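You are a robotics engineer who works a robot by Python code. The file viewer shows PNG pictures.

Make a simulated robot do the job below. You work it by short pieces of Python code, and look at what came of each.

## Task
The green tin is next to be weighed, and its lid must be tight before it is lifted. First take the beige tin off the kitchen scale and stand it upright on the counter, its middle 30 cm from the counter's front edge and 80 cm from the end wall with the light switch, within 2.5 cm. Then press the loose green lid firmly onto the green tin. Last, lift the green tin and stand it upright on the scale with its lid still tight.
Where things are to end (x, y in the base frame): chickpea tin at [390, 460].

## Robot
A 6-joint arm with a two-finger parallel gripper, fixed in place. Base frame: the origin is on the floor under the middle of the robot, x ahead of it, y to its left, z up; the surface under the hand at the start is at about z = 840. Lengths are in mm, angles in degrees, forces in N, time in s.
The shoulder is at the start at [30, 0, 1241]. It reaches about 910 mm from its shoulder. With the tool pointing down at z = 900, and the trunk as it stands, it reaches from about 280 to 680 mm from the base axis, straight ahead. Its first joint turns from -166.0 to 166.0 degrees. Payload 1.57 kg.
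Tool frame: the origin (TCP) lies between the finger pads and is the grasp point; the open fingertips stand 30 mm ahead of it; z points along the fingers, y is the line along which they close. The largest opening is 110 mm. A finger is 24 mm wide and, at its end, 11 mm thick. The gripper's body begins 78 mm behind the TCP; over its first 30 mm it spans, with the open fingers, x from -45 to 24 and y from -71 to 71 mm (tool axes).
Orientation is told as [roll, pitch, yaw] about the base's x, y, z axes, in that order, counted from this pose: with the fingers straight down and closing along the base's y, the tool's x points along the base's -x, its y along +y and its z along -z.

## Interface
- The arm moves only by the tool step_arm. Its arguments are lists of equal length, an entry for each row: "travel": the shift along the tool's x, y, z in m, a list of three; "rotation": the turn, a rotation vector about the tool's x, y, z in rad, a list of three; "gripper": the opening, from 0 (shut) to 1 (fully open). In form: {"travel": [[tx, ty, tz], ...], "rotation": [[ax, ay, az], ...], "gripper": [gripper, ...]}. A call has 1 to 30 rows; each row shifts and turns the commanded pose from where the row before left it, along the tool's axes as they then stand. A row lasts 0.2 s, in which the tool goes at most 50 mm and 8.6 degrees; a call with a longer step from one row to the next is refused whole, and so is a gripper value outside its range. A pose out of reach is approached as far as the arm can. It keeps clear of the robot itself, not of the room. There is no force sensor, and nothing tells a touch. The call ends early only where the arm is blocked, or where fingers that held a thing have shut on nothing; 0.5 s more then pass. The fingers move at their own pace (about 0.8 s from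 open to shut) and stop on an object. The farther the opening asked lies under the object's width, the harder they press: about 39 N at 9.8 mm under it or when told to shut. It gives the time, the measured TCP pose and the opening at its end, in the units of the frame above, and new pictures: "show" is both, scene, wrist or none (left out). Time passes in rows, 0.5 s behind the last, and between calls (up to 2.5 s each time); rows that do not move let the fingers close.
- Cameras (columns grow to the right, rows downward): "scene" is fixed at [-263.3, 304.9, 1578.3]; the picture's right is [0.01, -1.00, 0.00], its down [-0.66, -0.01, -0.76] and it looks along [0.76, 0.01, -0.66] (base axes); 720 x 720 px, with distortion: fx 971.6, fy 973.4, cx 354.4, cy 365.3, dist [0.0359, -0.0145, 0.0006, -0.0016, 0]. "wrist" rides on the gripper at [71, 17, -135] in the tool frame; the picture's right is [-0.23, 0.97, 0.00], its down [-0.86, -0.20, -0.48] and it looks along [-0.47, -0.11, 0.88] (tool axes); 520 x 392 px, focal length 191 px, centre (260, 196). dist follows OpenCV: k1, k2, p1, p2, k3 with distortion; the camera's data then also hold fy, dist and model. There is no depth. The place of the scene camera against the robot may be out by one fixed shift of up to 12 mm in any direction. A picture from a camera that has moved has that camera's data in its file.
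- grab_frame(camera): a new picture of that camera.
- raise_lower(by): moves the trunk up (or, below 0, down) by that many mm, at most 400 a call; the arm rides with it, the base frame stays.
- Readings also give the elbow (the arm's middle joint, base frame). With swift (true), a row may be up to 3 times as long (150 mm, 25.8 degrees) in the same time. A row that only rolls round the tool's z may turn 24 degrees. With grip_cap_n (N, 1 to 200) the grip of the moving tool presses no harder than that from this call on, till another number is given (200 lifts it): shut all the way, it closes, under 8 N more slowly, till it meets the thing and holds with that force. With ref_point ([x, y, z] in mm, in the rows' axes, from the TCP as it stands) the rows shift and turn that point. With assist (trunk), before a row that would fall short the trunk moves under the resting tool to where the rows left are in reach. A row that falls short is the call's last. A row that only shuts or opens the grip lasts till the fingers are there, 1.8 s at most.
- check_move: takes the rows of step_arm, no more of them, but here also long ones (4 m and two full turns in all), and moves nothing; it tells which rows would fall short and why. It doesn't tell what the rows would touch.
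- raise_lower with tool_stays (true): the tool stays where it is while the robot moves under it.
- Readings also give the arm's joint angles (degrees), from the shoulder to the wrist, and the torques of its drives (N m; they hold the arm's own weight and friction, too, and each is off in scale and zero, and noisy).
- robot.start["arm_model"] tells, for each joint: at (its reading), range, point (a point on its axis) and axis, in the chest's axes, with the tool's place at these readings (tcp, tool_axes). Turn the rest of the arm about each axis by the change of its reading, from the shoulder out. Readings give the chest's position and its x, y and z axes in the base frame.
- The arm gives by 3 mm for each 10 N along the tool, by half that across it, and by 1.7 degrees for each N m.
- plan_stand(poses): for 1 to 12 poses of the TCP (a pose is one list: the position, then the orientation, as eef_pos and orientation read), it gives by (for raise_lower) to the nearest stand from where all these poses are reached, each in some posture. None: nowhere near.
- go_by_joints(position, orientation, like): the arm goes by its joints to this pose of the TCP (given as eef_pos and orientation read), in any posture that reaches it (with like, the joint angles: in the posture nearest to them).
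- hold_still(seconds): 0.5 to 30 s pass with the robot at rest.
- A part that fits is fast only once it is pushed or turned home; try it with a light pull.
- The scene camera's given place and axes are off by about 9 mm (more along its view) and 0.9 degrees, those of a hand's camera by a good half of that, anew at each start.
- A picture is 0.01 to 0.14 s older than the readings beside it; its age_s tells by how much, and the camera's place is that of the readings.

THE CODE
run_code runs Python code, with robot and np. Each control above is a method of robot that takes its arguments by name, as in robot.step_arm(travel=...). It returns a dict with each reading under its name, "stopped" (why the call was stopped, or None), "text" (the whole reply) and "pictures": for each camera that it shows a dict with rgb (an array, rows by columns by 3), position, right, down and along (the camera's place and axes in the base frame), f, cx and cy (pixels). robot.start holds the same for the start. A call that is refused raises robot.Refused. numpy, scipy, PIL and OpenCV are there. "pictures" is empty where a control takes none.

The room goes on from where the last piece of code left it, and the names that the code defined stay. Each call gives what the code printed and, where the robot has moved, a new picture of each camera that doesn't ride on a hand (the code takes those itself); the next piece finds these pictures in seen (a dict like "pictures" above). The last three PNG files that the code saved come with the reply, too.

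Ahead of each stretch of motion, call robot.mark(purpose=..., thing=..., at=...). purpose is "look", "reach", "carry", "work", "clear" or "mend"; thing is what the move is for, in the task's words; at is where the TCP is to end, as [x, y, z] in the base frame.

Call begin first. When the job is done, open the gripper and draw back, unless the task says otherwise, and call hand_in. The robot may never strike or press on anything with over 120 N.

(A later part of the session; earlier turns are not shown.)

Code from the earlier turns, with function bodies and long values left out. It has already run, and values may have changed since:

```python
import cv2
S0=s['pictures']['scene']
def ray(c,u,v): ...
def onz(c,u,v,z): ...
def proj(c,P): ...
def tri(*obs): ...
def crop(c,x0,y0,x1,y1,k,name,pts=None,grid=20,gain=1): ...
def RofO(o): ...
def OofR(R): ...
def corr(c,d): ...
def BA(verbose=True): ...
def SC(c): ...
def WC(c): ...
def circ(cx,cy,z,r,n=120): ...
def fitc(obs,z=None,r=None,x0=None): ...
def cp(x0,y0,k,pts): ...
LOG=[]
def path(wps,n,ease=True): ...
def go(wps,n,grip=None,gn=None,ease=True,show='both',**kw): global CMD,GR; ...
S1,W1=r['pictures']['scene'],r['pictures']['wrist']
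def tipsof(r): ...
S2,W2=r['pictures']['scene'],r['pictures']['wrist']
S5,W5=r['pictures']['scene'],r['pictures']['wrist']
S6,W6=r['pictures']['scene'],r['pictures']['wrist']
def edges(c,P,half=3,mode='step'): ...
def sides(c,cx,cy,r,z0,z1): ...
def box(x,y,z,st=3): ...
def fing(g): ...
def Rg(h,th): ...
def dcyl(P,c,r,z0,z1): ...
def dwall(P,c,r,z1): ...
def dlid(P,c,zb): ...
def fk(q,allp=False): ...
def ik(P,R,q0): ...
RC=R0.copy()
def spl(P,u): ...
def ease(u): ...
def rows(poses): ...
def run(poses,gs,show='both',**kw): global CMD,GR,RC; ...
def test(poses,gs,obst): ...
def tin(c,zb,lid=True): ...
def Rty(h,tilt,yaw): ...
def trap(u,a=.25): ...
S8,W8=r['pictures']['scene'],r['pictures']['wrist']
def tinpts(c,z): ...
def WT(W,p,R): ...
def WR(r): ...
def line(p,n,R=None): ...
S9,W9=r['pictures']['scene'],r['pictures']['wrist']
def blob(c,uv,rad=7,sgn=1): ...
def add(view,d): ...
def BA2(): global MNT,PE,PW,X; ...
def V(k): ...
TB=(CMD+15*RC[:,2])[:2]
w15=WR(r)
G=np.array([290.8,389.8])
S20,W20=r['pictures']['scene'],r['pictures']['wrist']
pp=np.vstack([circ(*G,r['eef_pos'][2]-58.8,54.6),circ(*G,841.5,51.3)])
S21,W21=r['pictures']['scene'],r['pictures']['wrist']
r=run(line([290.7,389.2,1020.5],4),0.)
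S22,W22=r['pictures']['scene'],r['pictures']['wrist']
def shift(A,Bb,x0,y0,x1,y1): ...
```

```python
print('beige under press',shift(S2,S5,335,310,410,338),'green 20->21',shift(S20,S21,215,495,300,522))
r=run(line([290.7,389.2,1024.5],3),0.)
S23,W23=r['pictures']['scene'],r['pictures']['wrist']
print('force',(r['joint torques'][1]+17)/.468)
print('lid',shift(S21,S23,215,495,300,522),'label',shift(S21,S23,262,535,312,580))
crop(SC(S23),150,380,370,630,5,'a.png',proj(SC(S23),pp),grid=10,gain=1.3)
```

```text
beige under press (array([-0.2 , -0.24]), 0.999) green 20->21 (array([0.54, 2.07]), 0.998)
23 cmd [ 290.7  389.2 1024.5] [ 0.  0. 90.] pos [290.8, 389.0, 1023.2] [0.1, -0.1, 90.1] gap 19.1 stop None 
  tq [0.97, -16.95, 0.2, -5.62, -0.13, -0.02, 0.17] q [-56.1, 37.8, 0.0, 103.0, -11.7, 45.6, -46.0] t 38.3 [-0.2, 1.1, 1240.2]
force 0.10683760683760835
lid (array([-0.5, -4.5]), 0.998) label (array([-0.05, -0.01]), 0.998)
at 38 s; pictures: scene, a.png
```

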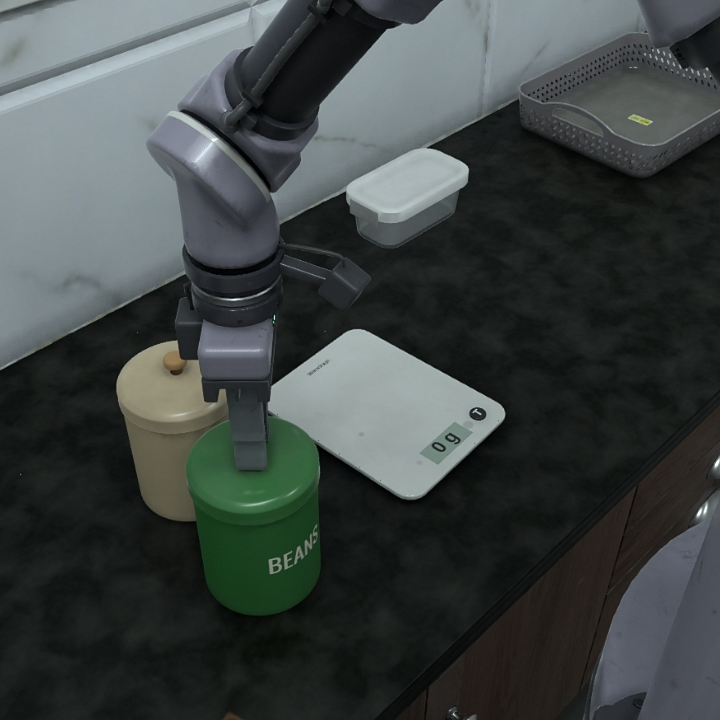

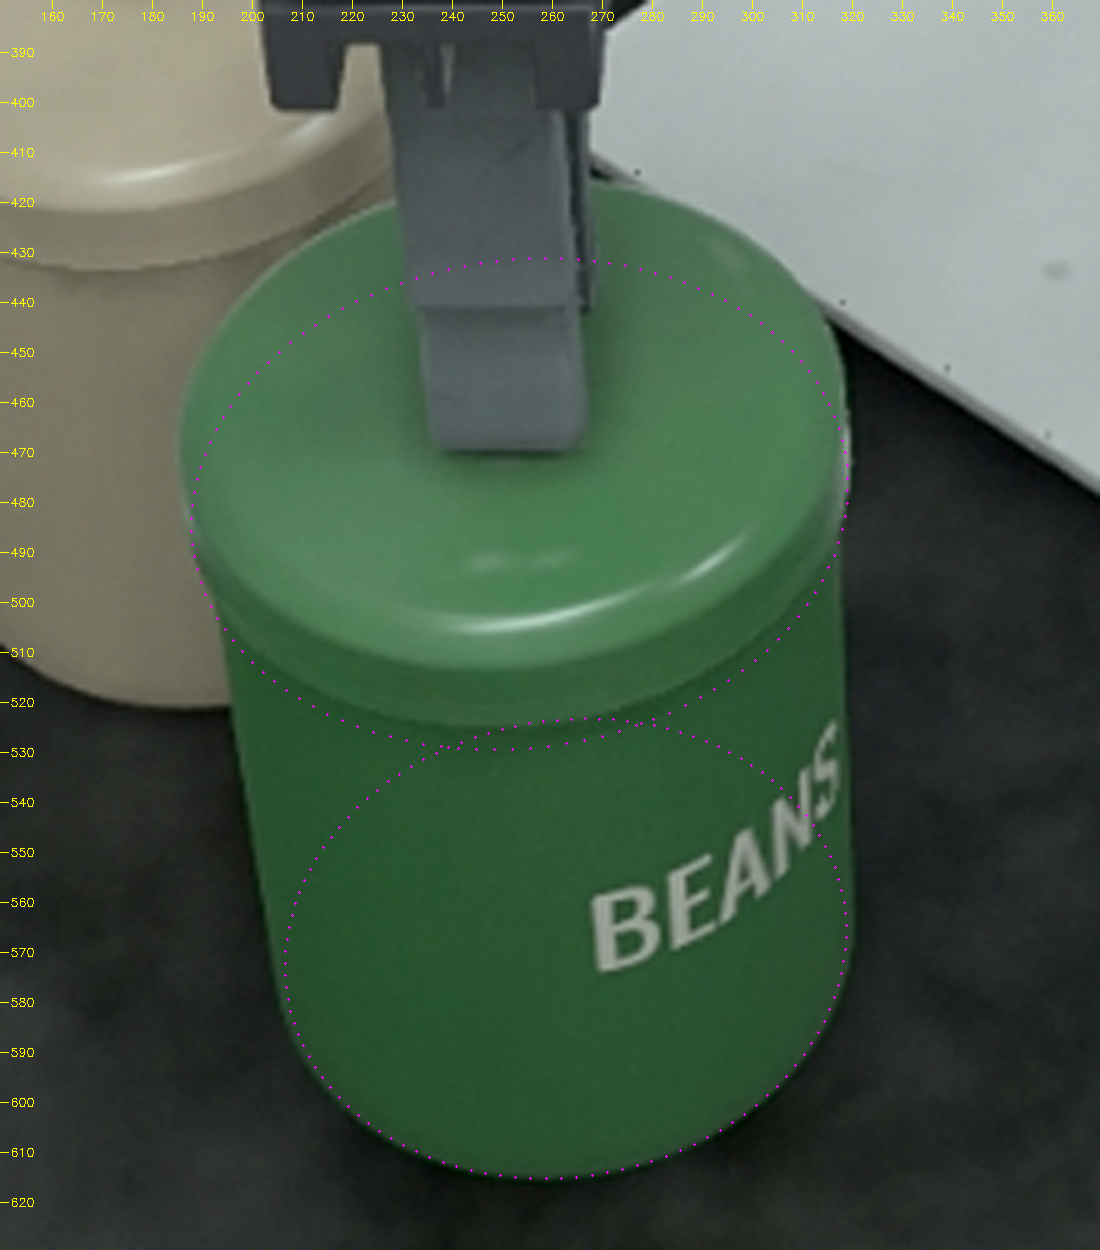

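```python
robot.mark(purpose='work',thing='green lid',at=[291,389,1017])
up=np.array([290.8,389.3,1040.])
Pq=line(up,3)+[(q,RC) for q in spl([up,[290.9,389.5,1018],[291,390,998]],ease(np.arange(1,10)/9))]
r=run(Pq,0.)
S24,W24=r['pictures']['scene'],r['pictures']['wrist']
print('force',(r['joint torques'][1]+17)/.468)
print('lid',shift(S21,S24,215,495,300,522),'label',shift(S21,S24,262,535,312,580))
crop(SC(S24),150,380,370,630,5,'a.png',proj(SC(S24),pp),grid=10,gain=1.3)
crop(W24,180,80,320,220,8,'b.png',grid=10,gain=1.6)
```

```text
24 cmd [291. 390. 998.] [ 0.  0. 90.] pos [290.9, 388.9, 1017.4] [-0.2, -0.2, 90.1] gap 19.0 stop None 
  tq [-0.44, 5.69, 0.16, 4.13, 0.26, -0.85, 0.14] q [-56.1, 39.1, 0.0, 102.5, -11.5, 44.6, -45.6] t 40.8 [-2.9, -2.7, 1241.1]
force 48.48290598290598
lid (array([-0.01,  0.  ]), 0.999) label (array([-0.1 , -0.01]), 0.998)
at 41 s; pictures: scene, a.png, b.png
```

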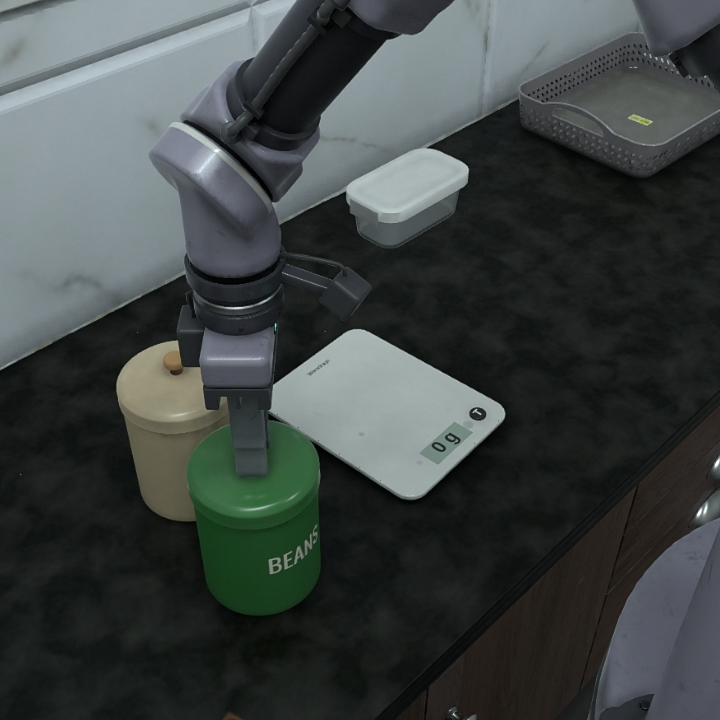

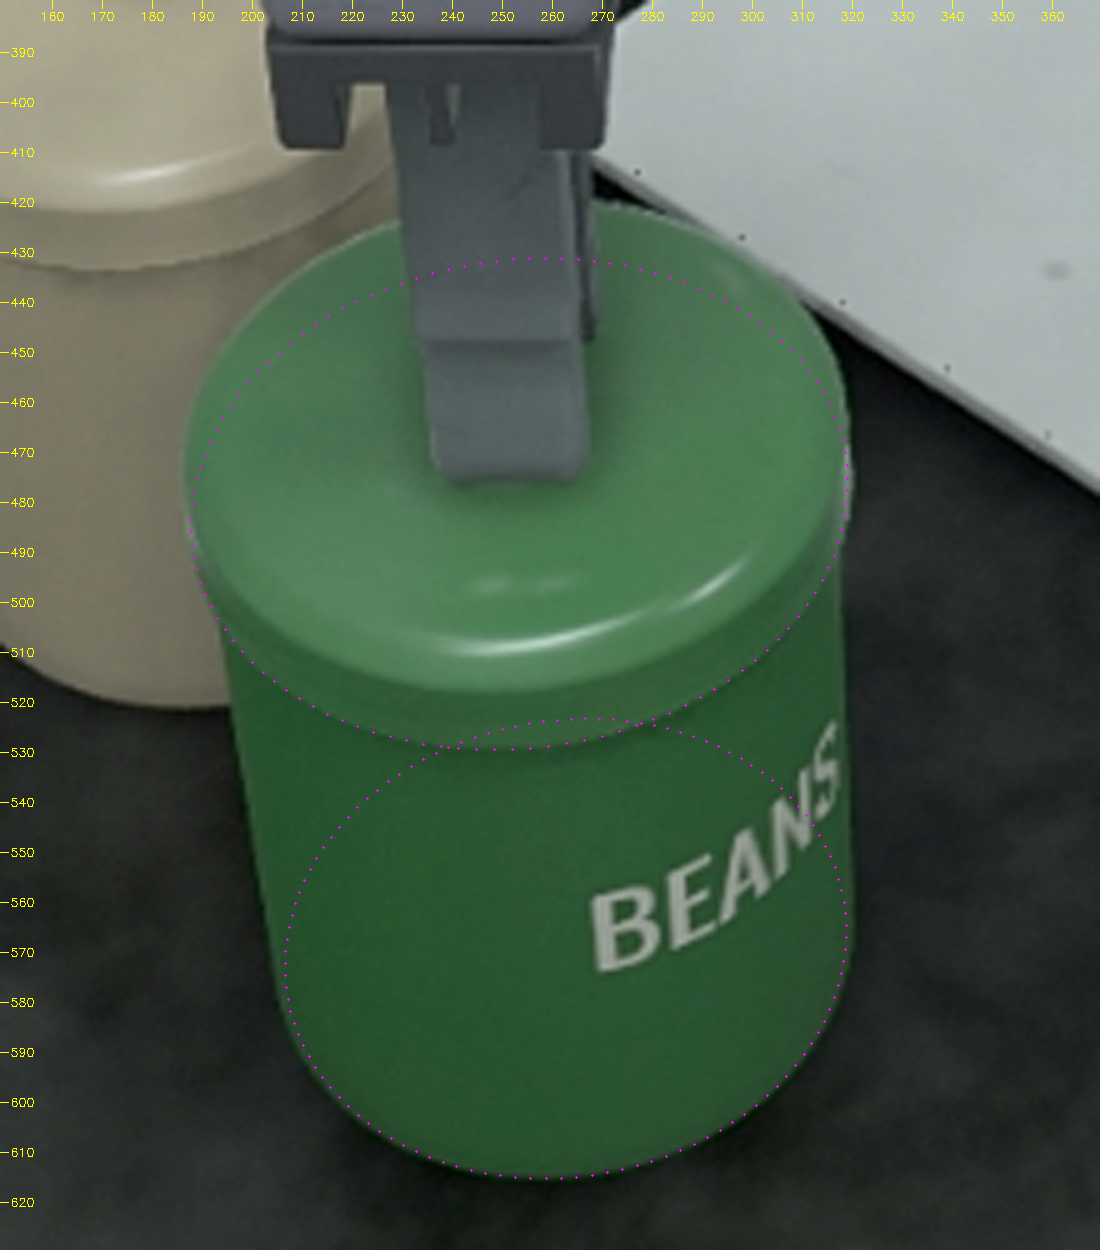

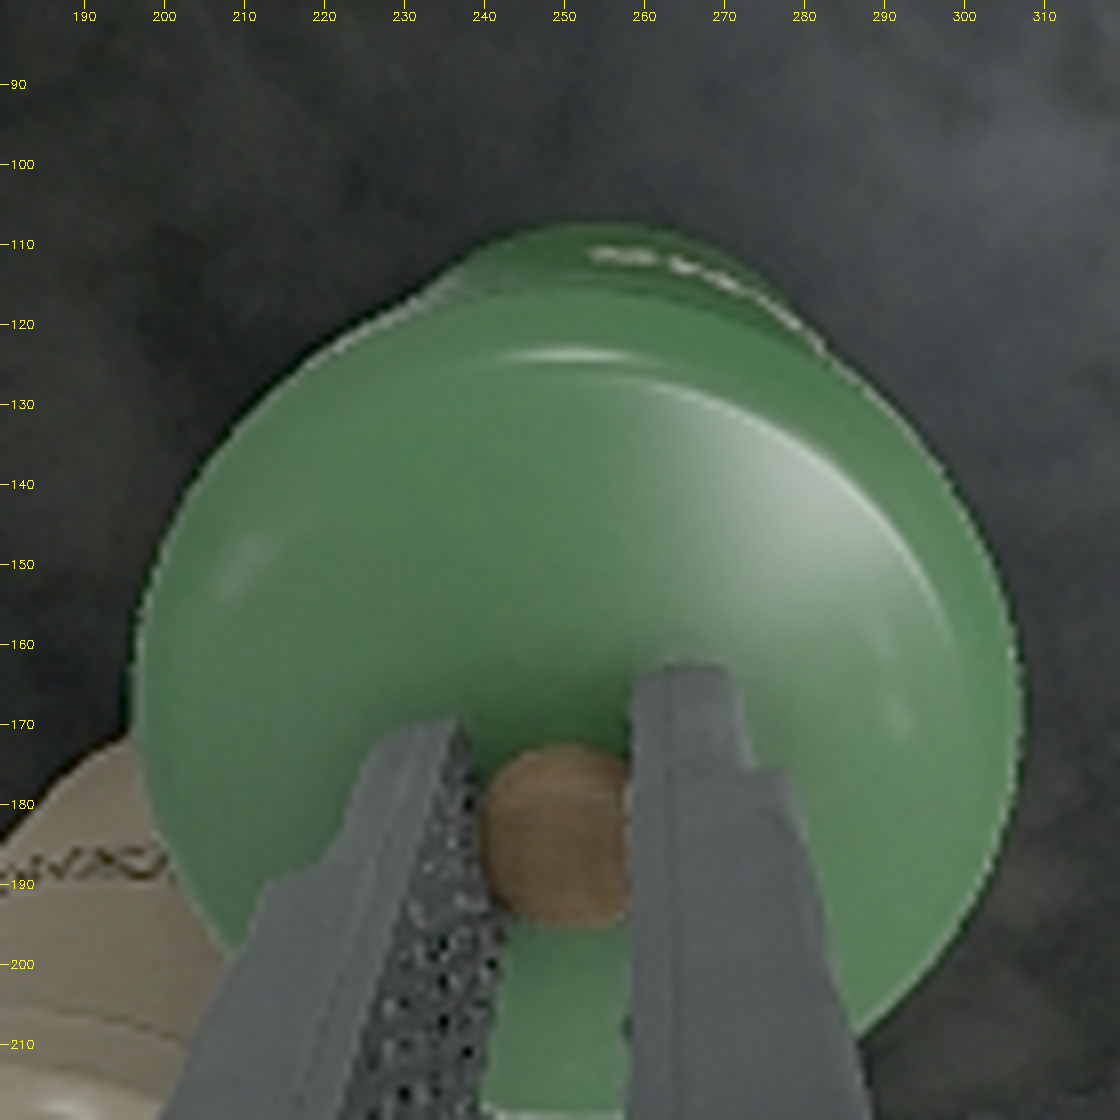

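```python
r=run(line([290.8,390,991],3),0.)
S25=r['pictures']['scene']
print('force',(r['joint torques'][1]+17)/.468)
print('lid',shift(S21,S25,215,495,300,522),'label',shift(S21,S25,262,535,312,580))
if r['stopped'] is None:
    r=run(line([290.7,389.2,1018.3],5),0.)
    S26,W26=r['pictures']['scene'],r['pictures']['wrist']
    print('force',(r['joint torques'][1]+17)/.468)
    print('lid',shift(S21,S26,215,495,300,522),'label',shift(S21,S26,262,535,312,580))
    crop(SC(S26),150,380,370,630,5,'a.png',proj(SC(S26),pp),grid=10,gain=1.3)
```

```text
25 cmd [290.8 390.  991. ] [ 0.  0. 90.] pos [291.2, 391.8, 1017.4] [-0.1, -0.1, 90.1] gap 18.8 stop stopped in row 3: the arm was blocked; the commanded pose is now the measured one 
  tq [1.29, -13.97, 0.09, -3.74, -0.06, -0.02, 0.14] q [-56.2, 39.1, 0.0, 102.1, -11.7, 45.1, -45.8] t 41.8 [-1.4, -0.7, 1240.1]
force 6.474358974358973
lid (array([-2.75, -1.29]), 0.998) label (array([-2.66, -1.37]), 0.992)
at 42 s; pictures: scene
```

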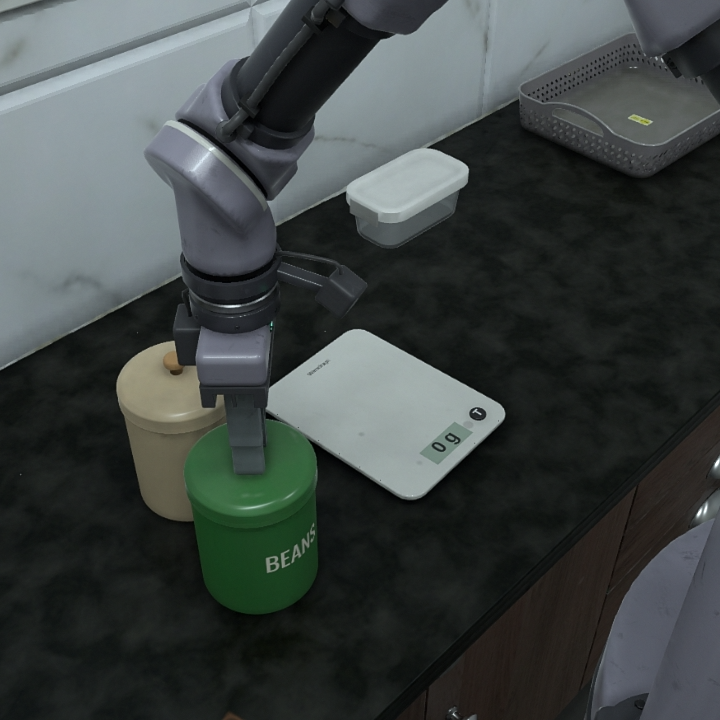

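```python
CMD=np.array([291.5,392,1015.])
for dz in (3.2,):
    r=run(line(CMD+[0,0,dz],2),0.)
    S26,W26=r['pictures']['scene'],r['pictures']['wrist']
    print('force',(r['joint torques'][1]+17)/.468)
    print('lid',shift(S25,S26,212,494,297,521),'label',shift(S25,S26,259,534,309,579),'base',shift(S25,S26,215,585,305,622))
crop(SC(S26),150,380,370,630,5,'a.png',proj(SC(S26),pp),grid=10,gain=1.3)
```

```text
26 cmd [ 291.5  392.  1018.2] [ 0.  0. 90.] pos [292.1, 391.6, 1019.4] [0.1, -0.1, 90.2] gap 18.8 stop None 
  tq [1.34, -16.49, 0.45, -5.16, -0.03, -0.12, 0.14] q [-56.1, 38.7, 0.0, 102.4, -11.6, 45.2, -45.9] t 42.7 [-0.4, -0.3, 1240.4]
force 1.089743589743593
lid (array([-0.5 , -1.34]), 0.998) label (array([-0.15, -0.06]), 0.998) base (array([-0.08, -0.03]), 0.999)
at 43 s; pictures: scene, a.png
```

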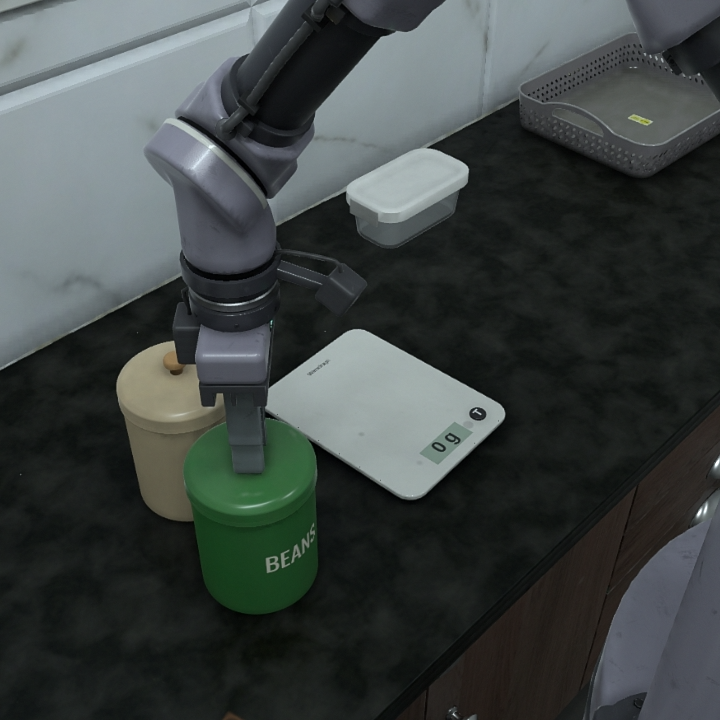

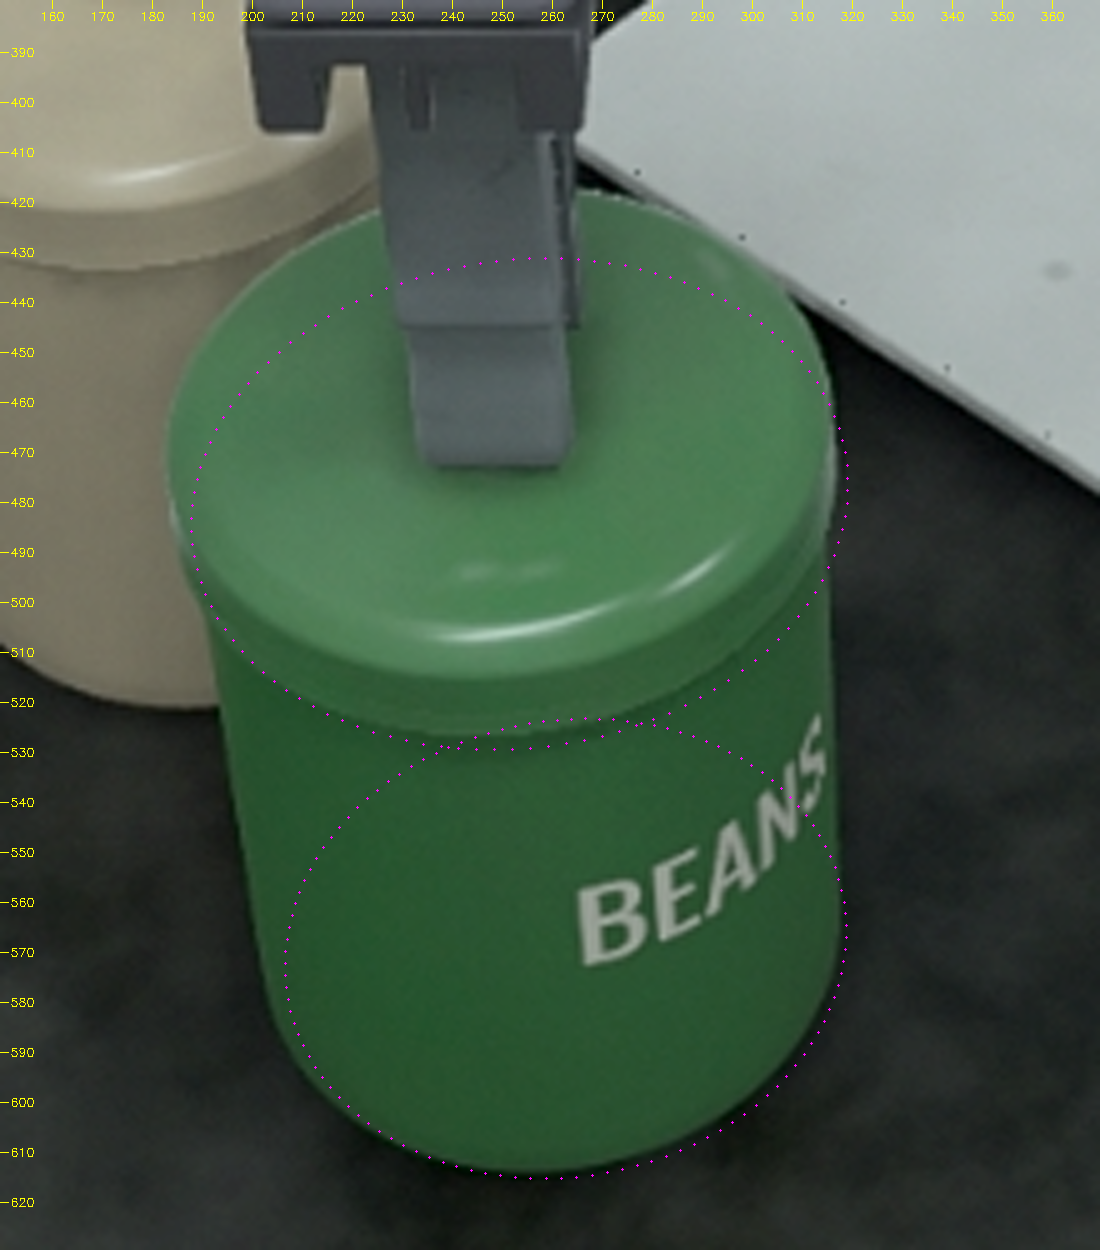

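```python
print('24->25 base',shift(S24,S25,215,585,305,622),'left',shift(S24,S25,195,560,230,610),'right',shift(S24,S25,295,575,330,610),'lid',shift(S24,S25,215,495,300,522))
r=run(line(CMD+[0,0,4],3),0.)
S27,W27=r['pictures']['scene'],r['pictures']['wrist']
print('force',(r['joint torques'][1]+17)/.468)
print('lid',shift(S25,S27,212,494,297,521),'label',shift(S25,S27,259,534,309,579),'base',shift(S25,S27,215,585,305,622))
crop(SC(S27),150,380,370,630,5,'a.png',proj(SC(S27),pp),grid=10,gain=1.3)
```

```text
24->25 base (array([-2.34, -1.39]), 0.997) left (array([-2.32, -1.17]), 0.995) right (array([-2.7 , -1.21]), 0.994) lid (array([-2.74, -1.31]), 0.998)
27 cmd [ 291.5  392.  1022.2] [ 0.  0. 90.] pos [291.7, 391.7, 1022.1] [0.1, -0.1, 90.2] gap 18.8 stop None 
  tq [0.92, -17.38, 0.45, -5.3, -0.14, -0.02, 0.1] q [-56.1, 38.4, 0.0, 102.3, -11.7, 45.7, -46.0] t 43.5 [-0.3, -0.3, 1240.4]
force -0.8119658119658097
lid (array([-0.46, -3.91]), 0.999) label (array([-0.16, -0.05]), 0.998) base (array([-0.06, -0.01]), 0.999)
at 44 s; pictures: scene, a.png
```

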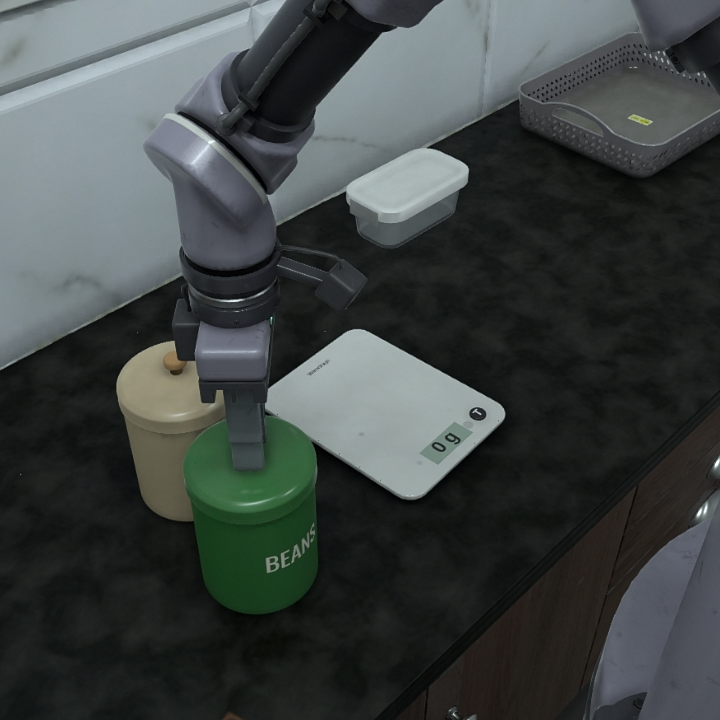

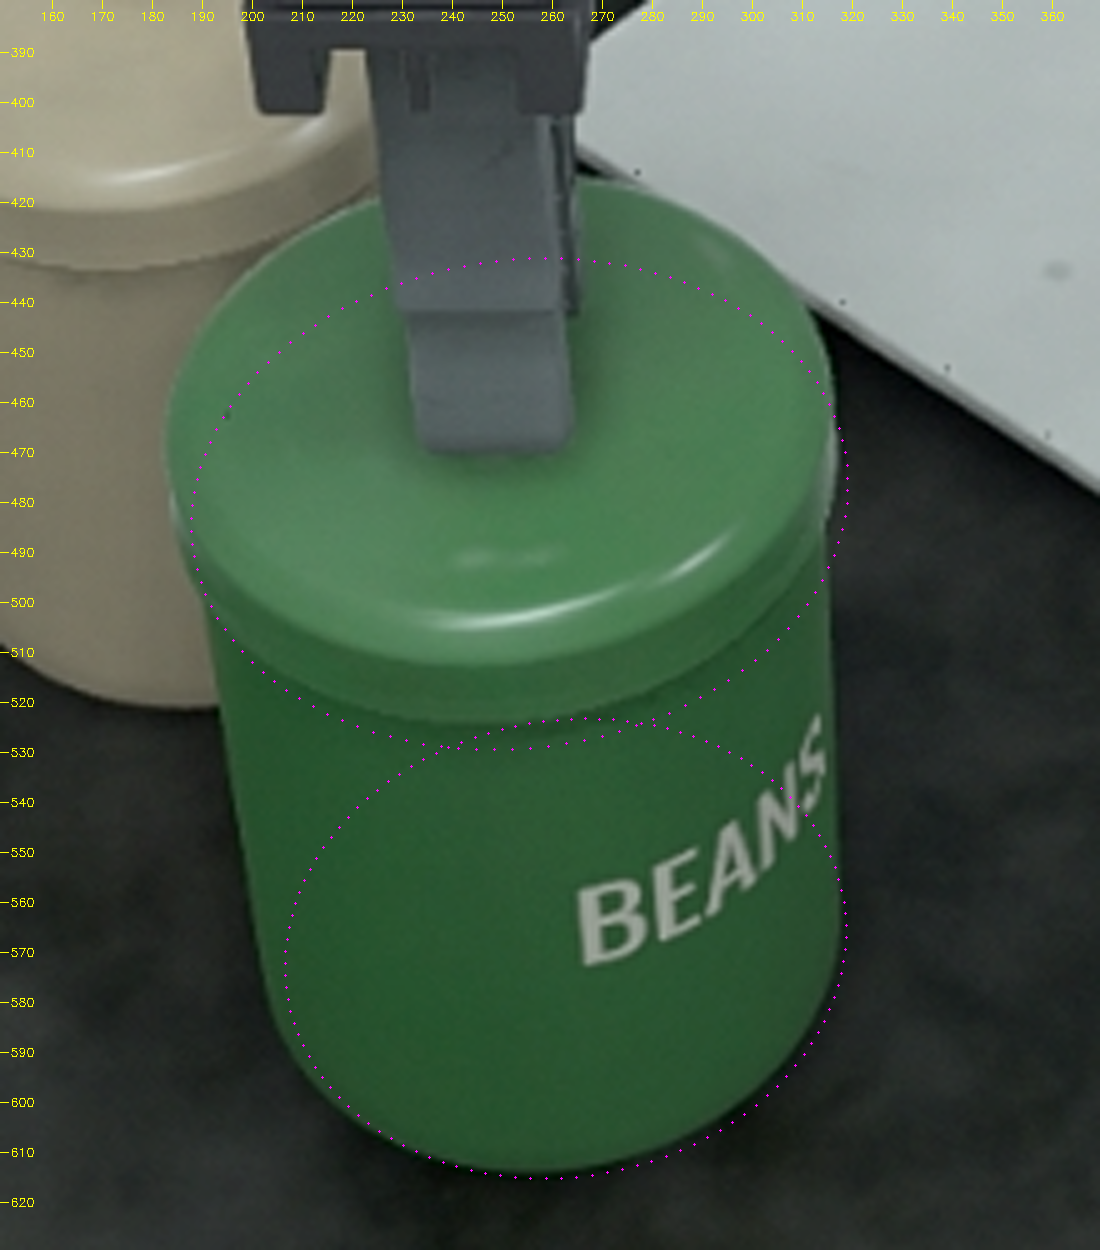

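```python
robot.mark(purpose='work',thing='green lid',at=[292,392,1017])
up=np.array([291.8,391.6,1056.])
Pq=line(up,4)+[(q,RC) for q in spl([up,[291.8,391.6,1016.5]],ease(np.arange(1,7)/6))]
r=run(Pq,0.)
S28,W28=r['pictures']['scene'],r['pictures']['wrist']
def rep(S,r): print('force',round((r['joint torques'][1]+17)/.468,1),'lid',shift(S25,S,212,494,297,521),'label',shift(S25,S,259,534,309,579),'base',shift(S25,S,215,585,305,622))
rep(S28,r)
```

```text
28 cmd [ 291.8  391.6 1016.5] [ 0.  0. 90.] pos [292.5, 392.0, 1019.2] [0.1, -0.1, 90.2] gap 18.8 stop None 
  tq [0.87, -15.96, 0.22, -4.3, -0.09, -0.13, 0.16] q [-56.1, 38.9, 0.0, 102.2, -11.6, 45.2, -45.9] t 45.7 [-0.5, -0.3, 1240.5]
force 2.2 lid (array([-0.4 , -1.48]), 0.998) label (array([-0.15, -0.09]), 0.998) base (array([-0.06, -0.01]), 0.999)
at 46 s; pictures: scene
```

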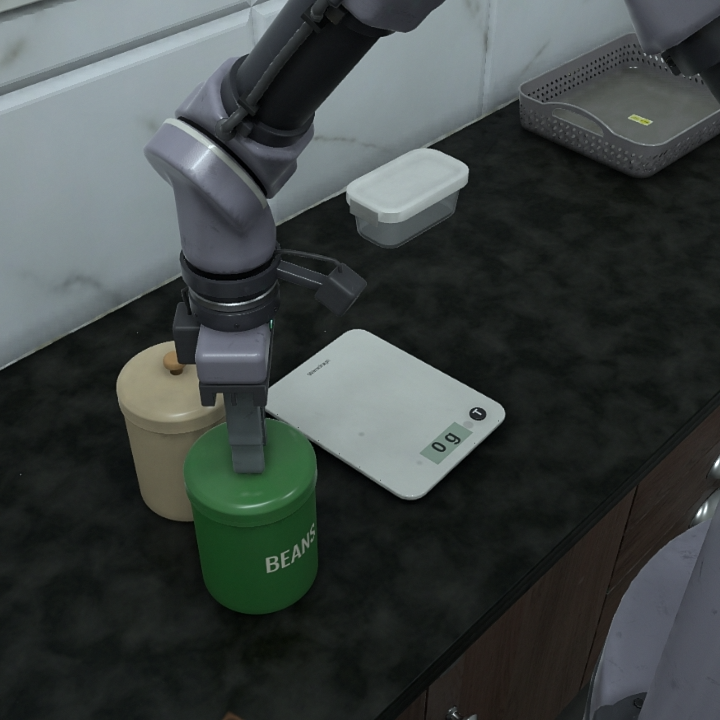

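```python
for nm,S in (('S1',S1),('S2',S2),('S5',S5),('S6',S6),('S8',S8),('S9',S9)):
    print(nm,'lid',shift(S0,S,335,310,400,338),'skirt',shift(S0,S,322,326,375,348),'back',shift(S0,S,310,268,345,300),'label',shift(S0,S,374,362,412,392) if nm!='S9' else None,'base',shift(S0,S,318,405,400,436))
for nm,S in (('S20',S20),('S22',S22),('S24',S24)):
    print(nm,shift(S21,S,215,495,300,522),shift(S21,S,184,425,228,470),shift(S21,S,275,415,325,460))
for nm,S in (('S26',S26),('S28',S28)):
    print(nm,shift(S25,S,212,494,297,521),shift(S25,S,181,425,225,470),shift(S25,S,272,415,322,460))
```

```text
S1 lid (array([-0.25,  0.06]), 0.998) skirt (array([-0.14, -0.03]), 0.998) back (array([-0.27,  0.31]), 0.992) label (array([-0.01, -0.02]), 0.998) base (array([0.21, 0.09]), 0.998)
S2 lid (array([0.15, 0.32]), 0.995) skirt (array([0.21, 0.14]), 0.997) back (array([0.17, 0.37]), 0.995) label (array([ 0.33, -0.09]), 0.991) base (array([0.57, 0.12]), 0.998)
S5 lid (array([-0.07,  0.08]), 0.995) skirt (array([ 0.1 , -0.08]), 0.998) back (array([0.12, 0.08]), 0.995) label (array([ 0.3 , -0.09]), 0.992) base (array([0.5 , 0.11]), 0.998)
S6 lid (array([ 0.12, -1.54]), 0.995) skirt (array([ 0.24, -1.73]), 0.997) back (array([ 0.13, -1.39]), 0.996) label (array([ 0.32, -0.12]), 0.992) base (array([0.55, 0.11]), 0.998)
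S8 lid (array([ 0.33, -1.03]), 0.995) skirt (array([ 0.21, -1.16]), 0.997) back (array([ 0.21, -1.03]), 0.999) label (array([ 0.28, -0.13]), 0.99) base (array([-0.01, -0.11]), 0.999)
S9 lid (array([ 0.47, -1.04]), 0.995) skirt (array([ 0.26, -1.18]), 0.997) back (array([ 0.2 , -1.04]), 0.999) label None base (array([ 0.14, -0.16]), 0.99)
S20 (array([-0.38, -2.11]), 0.998) (array([-1.82,  0.07]), 0.973) (array([ 0.19, -0.02]), 0.993)
S22 (array([-0.21, -1.18]), 0.999) (array([-0.79,  0.03]), 0.99) (array([ 0.13, -0.01]), 0.997)
S24 (array([-0.01,  0.  ]), 0.999) (array([-0.04,  0.04]), 0.996) (array([-0.04, -0.03]), 1.0)
S26 (array([-0.5 , -1.34]), 0.998) (array([-1.6 ,  0.05]), 0.983) (array([-0.46, -0.36]), 0.997)
S28 (array([-0.4 , -1.48]), 0.998) (array([-1.43,  0.04]), 0.984) (array([-0.37, -0.3 ]), 0.997)
at 46 s; pictures: none, as the robot has not moved
```

```python
r=run([(CMD.copy(),RC)],.36,show='none')
r=run(line([291.8,391.8,1002],5)+[(np.array([291.8,391.8,1002]),RC)]*2,.36)
S30=r['pictures']['scene'];rep(S30,r)
assert r['stopped'] is None
robot.mark(purpose='clear',thing='green lid',at=[292,392,1048])
r=run(line([291.8,391.8,1048],5),.36)
S31,W31=r['pictures']['scene'],r['pictures']['wrist'];rep(S31,r)
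crop(SC(S31),100,320,370,630,4,'a.png',grid=10,gain=1.3)
crop(W31,0,0,520,392,2,'c.png',proj(WR(r),[[*TB,1001.5],[292.2,392,1000]]),grid=50,gain=1.4)
```

```text
29 cmd [ 291.8  391.6 1016.5] [ 0.  0. 90.] pos [292.5, 392.0, 1019.2] [-0.2, -0.1, 90.2] gap 40.1 stop None 
  tq [0.88, -15.71, 0.42, -4.38, -0.09, -0.09, 0.18] q [-56.1, 38.8, 0.0, 102.3, -11.6, 45.1, -45.8] t 46.5 [-0.4, -0.3, 1240.4]
30 cmd [ 291.8  391.8 1002. ] [ 0.  0. 90.] pos [292.7, 390.7, 1016.9] [-0.2, -0.2, 90.2] gap 40.0 stop None 
  tq [0.69, 0.57, 0.28, 3.39, -0.03, -0.22, 0.19] q [-56.1, 39.3, 0.0, 101.9, -11.6, 45.1, -45.9] t 48.0 [-1.4, -2.6, 1240.2]
force 37.5 lid (array([-0.13, -0.02]), 0.999) label (array([-0.14, -0.04]), 0.999) base (array([-0.07, -0.01]), 0.999)
31 cmd [ 291.8  391.8 1048. ] [ 0.  0. 90.] pos [292.5, 392.4, 1049.0] [-0.2, -0.2, 90.2] gap 40.0 stop None 
  tq [1.08, -15.75, 0.22, -5.7, -0.11, 0.01, 0.12] q [-56.1, 35.4, 0.0, 101.8, -12.9, 49.7, -47.1] t 49.3 [-0.1, 0.8, 1239.8]
force 2.7 lid (array([-0.05, -0.13]), 0.999) label (array([-0.16, -0.08]), 0.998) base (array([-0.07, -0.01]), 0.999)
at 49 s; pictures: scene, a.png, c.png
```

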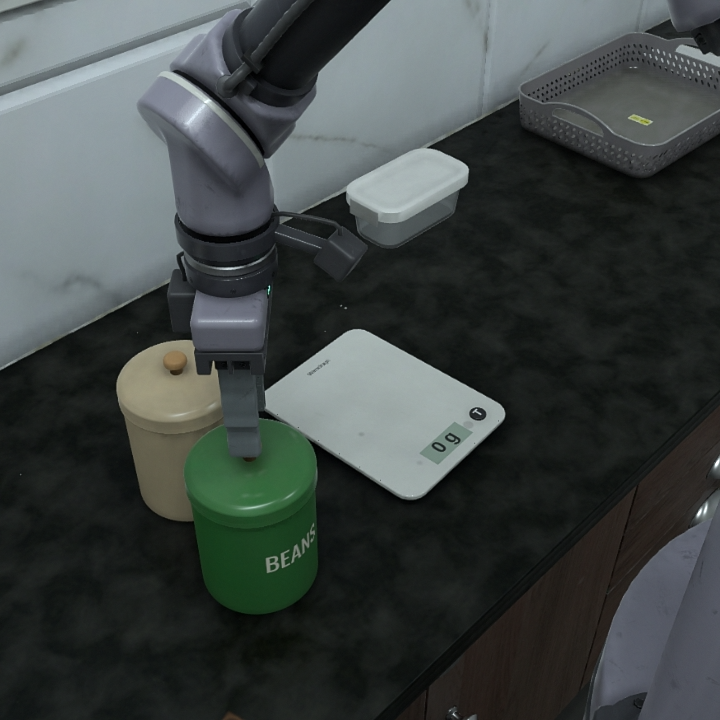

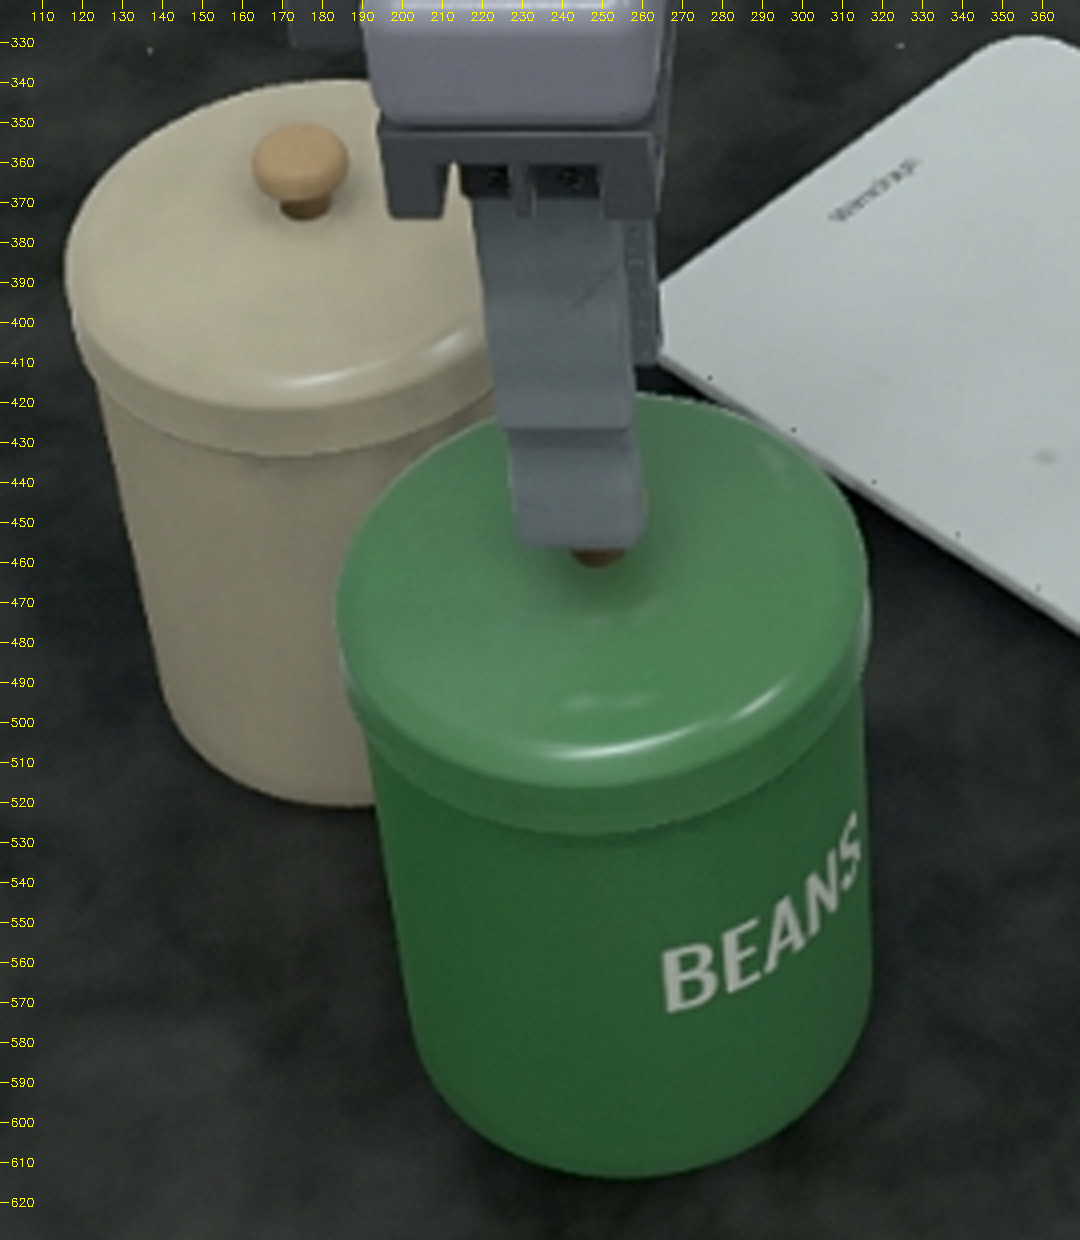

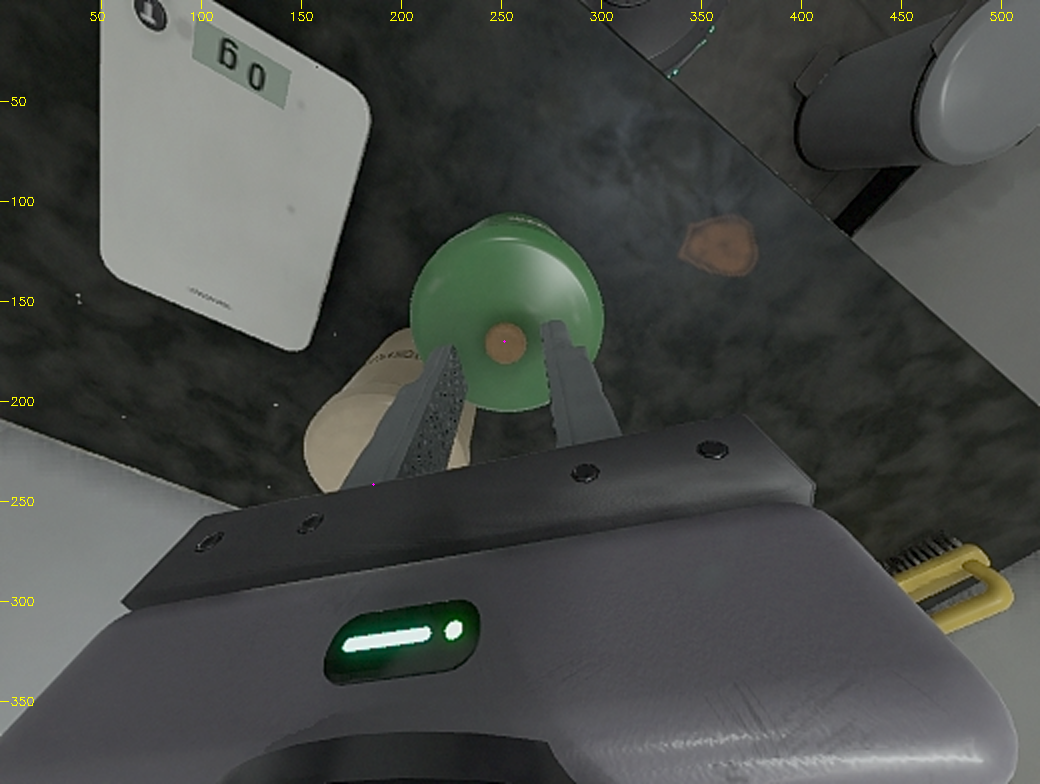

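```python
KB,e=tri((SC(S31),174.5,360.3),(w15,181.8,181.2));print(KB,e)
assert np.linalg.norm(KB[:2]-TB)<4
robot.mark(purpose='mend',thing='beige tin lid',at=[float(round(KB[0])),float(round(KB[1])),1017])
xy=KB[:2]-[.5,.4]
n=8
Pq=[(p,RC) for p in spl([CMD,[305,401,1062],[*xy,1066],[*xy,1044],[*xy,1021]],ease(np.arange(1,n+1)/n))]
print([[round(o(fing(20)@R.T+p)) for o in(tin(KB[:2],841.5),tin([292.2,392],840.5))] for p,R in Pq])
Pq+=[(np.array([*xy,z]),RC) for z in (1017,1013,1009,1006,1004,1004,1004)]
r=run(Pq,.36)
S32=r['pictures']['scene']
def repB(S): print('lid',shift(S31,S,135,408,180,430),'skirt',shift(S31,S,122,415,175,440),'base',shift(S31,S,132,485,188,528))
repB(S32)
assert r['stopped'] is None
robot.mark(purpose='clear',thing='beige tin lid',at=[float(round(KB[0])),float(round(KB[1])),1048])
r=run(line([*xy,1048],5),.36)
S33,W33=r['pictures']['scene'],r['pictures']['wrist'];repB(S33);rep(S33,r)
crop(SC(S33),100,320,370,630,4,'a.png',grid=10,gain=1.3)
```

```text
[ 394.85970237  465.26672364 1002.56475963] [np.float64(0.29225244894207925), np.float64(0.2922524489419109)]
[[54, 16], [51, 22], [44, 27], [27, 47], [25, 59], [12, 53], [8, 43], [2, 40]]
32 cmd [ 394.4  464.9 1004. ] [ 0.  0. 90.] pos [395.7, 464.5, 1017.1] [-0.1, -0.3, 90.3] gap 40.0 stop None 
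  tq [1.15, -4.74, 0.52, 1.26, -0.09, -0.23, 0.15] q [-51.8, 56.3, 0.0, 66.6, -18.1, 66.8, -56.7] t 52.4 [-1.9, -1.4, 1240.6]
lid (array([0.52, 1.09]), 0.987) skirt (array([0.34, 1.26]), 0.99) base (array([0.09, 0.04]), 0.999)
33 cmd [ 394.4  464.9 1048. ] [ 0.  0. 90.] pos [395.0, 464.6, 1048.3] [0.0, -0.1, 90.2] gap 40.0 stop None 
  tq [1.48, -20.9, 0.28, -6.38, -0.13, 0.0, 0.11] q [-51.9, 53.2, 0.0, 66.5, -19.5, 70.8, -57.9] t 53.8 [-0.5, 0.2, 1241.0]
lid (array([0.61, 1.01]), 0.988) skirt (array([0.33, 1.22]), 0.99) base (array([0.08, 0.01]), 0.999)
force -8.3 lid (array([ 0.02, -0.17]), 0.997) label (array([-0.16, -0.06]), 0.998) base (array([-0.06, -0.02]), 0.999)
at 54 s; pictures: scene, a.png
```

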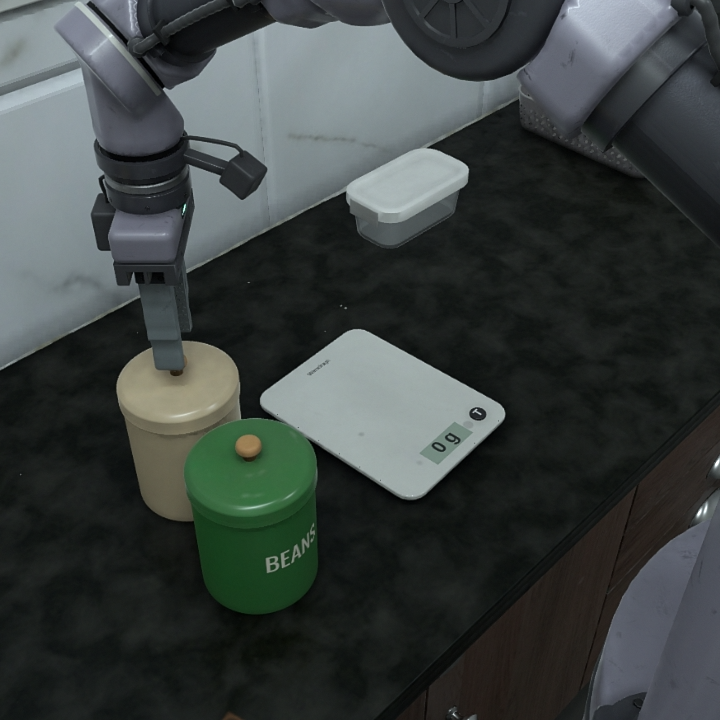

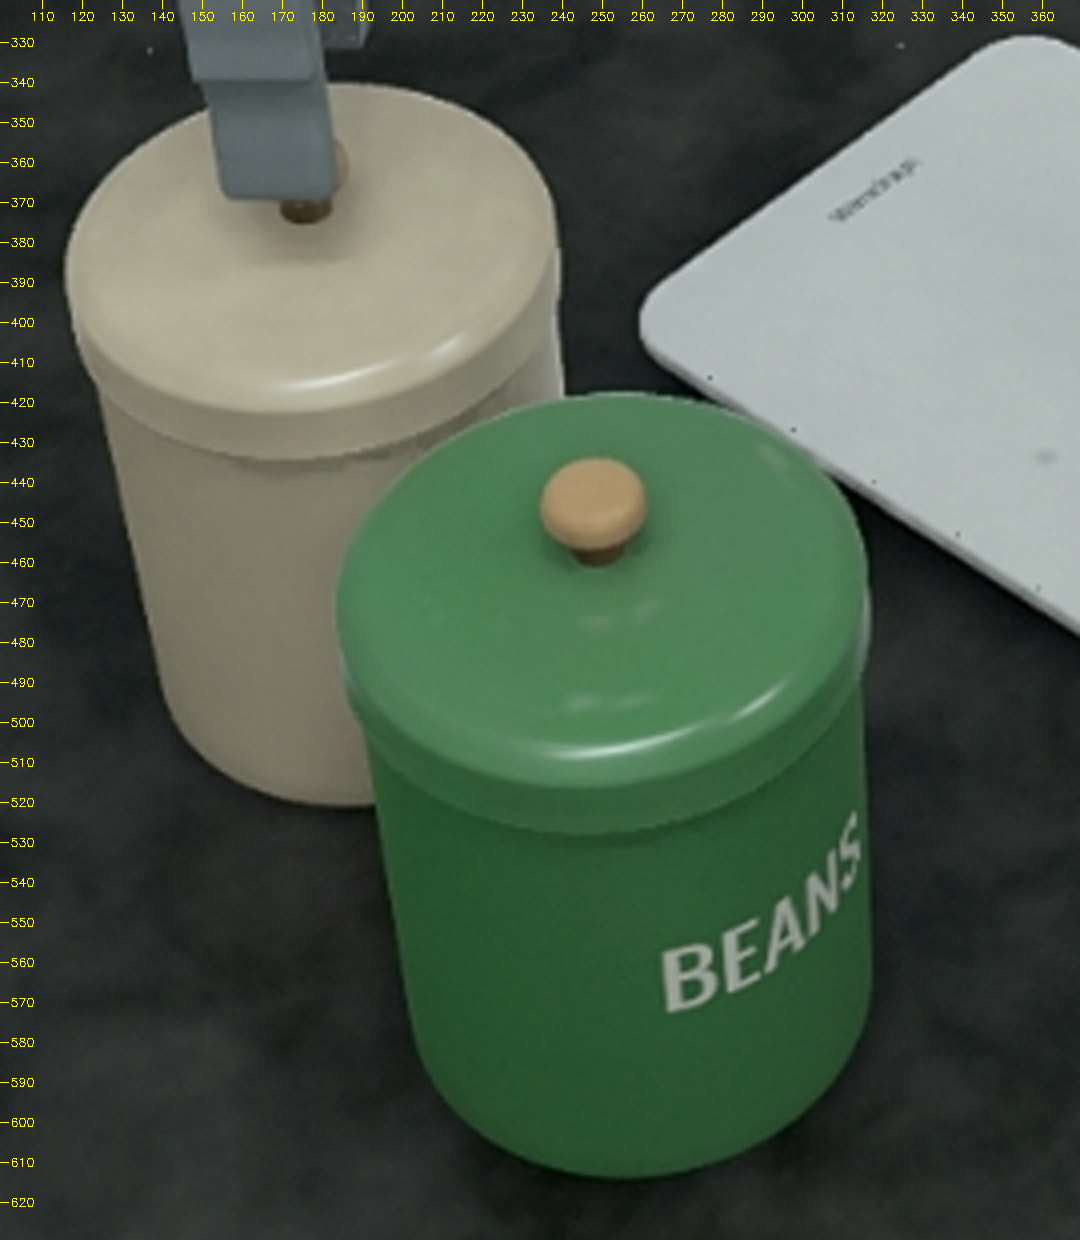

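```python
KG,e=tri((SC(S33),247.9,445.2),(WR(LOG[31][1]),252.7,171.2));print(KG,e)
G=np.array([292.,392.]);TB=KB[:2].copy();CMD=np.array([394.8,464.8,1048.2])
for th,hc,c in ((45,75,15),(40,80,13)):
  qq=np.array([-30,50,0,110,60,50,-150.])
  for h in (110,105,100,95,90,85,80,70):
    R=Rg(h,th);t=np.r_[G,840.6+hc]-c*R[:,2]
    qq,e,sv=ik(t,R,qq);q2,e2,sv2=ik(t-R[:,2]*90,R,qq)
    print(th,h,qq.round(0),round(sv,2),q2.round(0),round(sv2,2),round(e+e2,1),round(min(tin(TB,840.5)(fing(55)@R.T+t-R[:,2]*k) for k in (0,20,40,60))))
cs=[onz(SC(S33),u,v,859) for u,v in ((259.5,400),(357,328),(505,413),(411,497))];print(np.round(cs),np.mean(cs,0))
```

```text
[ 291.3857447   392.18608855 1001.80747468] [np.float64(0.23444899702206878), np.float64(0.2344489970221801)]
45 110 [ -34.   56.    0.  115.   81.   51. -180.] 0.99 [ -25.   45.    0.  121.   66.   53. -173.] 1.07 0.0 5
45 105 [ -35.   55.    0.  118.   90.   50. -183.] 0.97 [ -25.   43.    0.  125.   75.   51. -177.] 1.01 0.0 5
45 100 [ -36.   54.    0.  121.   98.   50. -187.] 0.98 [ -26.   42.    0.  129.   84.   50. -181.] 0.98 0.0 7
45 95 [ -37.   54.    0.  124.  107.   51. -190.] 1.0 [ -27.   41.    0.  133.   94.   50. -186.] 0.96 0.0 9
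45 90 [ -39.   54.    0.  126.  115.   52. -193.] 1.04 [ -29.   41.    0.  137.  104.   51. -191.] 0.97 0.0 13
45 85 [ -41.   53.    0.  128.  122.   54. -196.] 1.09 [ -31.   40.    0.  140.  113.   53. -195.] 1.0 0.0 17
45 80 [ -43.   53.    0.  130.  130.   56. -198.] 1.15 [ -34.   40.    0.  143.  122.   55. -198.] 1.04 0.0 22
45 70 [ -48.   53.    0.  133.  144.   59. -199.] 1.23 [ -42.   40.    0.  148.  139.   61. -201.] 1.07 0.0 33
40 110 [ -32.   58.    0.  114.   80.   57. -185.] 1.1 [ -22.   48.    0.  120.   66.   59. -180.] 1.18 0.0 4
40 105 [ -33.   57.    0.  118.   88.   57. -188.] 1.09 [ -22.   46.    0.  125.   75.   58. -184.] 1.13 0.0 4
40 100 [ -34.   56.    0.  121.   97.   57. -192.] 1.1 [ -23.   45.    0.  129.   83.   57. -189.] 1.09 0.0 6
40 95 [ -35.   56.    0.  124.  105.   58. -195.] 1.12 [ -24.   45.    0.  134.   92.   58. -193.] 1.08 0.0 8
40 90 [ -37.   56.    0.  127.  112.   60. -199.] 1.15 [ -26.   44.    0.  138.  101.   59. -198.] 1.09 0.0 11
40 85 [ -39.   56.    0.  129.  120.   62. -201.] 1.19 [ -28.   44.    0.  141.  110.   62. -202.] 1.1 0.0 15
40 80 [ -41.   56.    0.  131.  127.   65. -203.] 1.22 [ -31.   44.    0.  145.  118.   66. -206.] 1.1 0.0 20
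40 70 [ -47.   56.    0.  134.  140.   70. -204.] 1.22 [ -40.   45.    0.  150.  134.   74. -209.] 1.03 0.0 31
[[495. 407. 859.]
 [616. 302. 859.]
 [475. 147. 859.]
 [359. 251. 859.]] [486.17219875 276.97262826 859.        ]
at 54 s; pictures: none, as the robot has not moved
```

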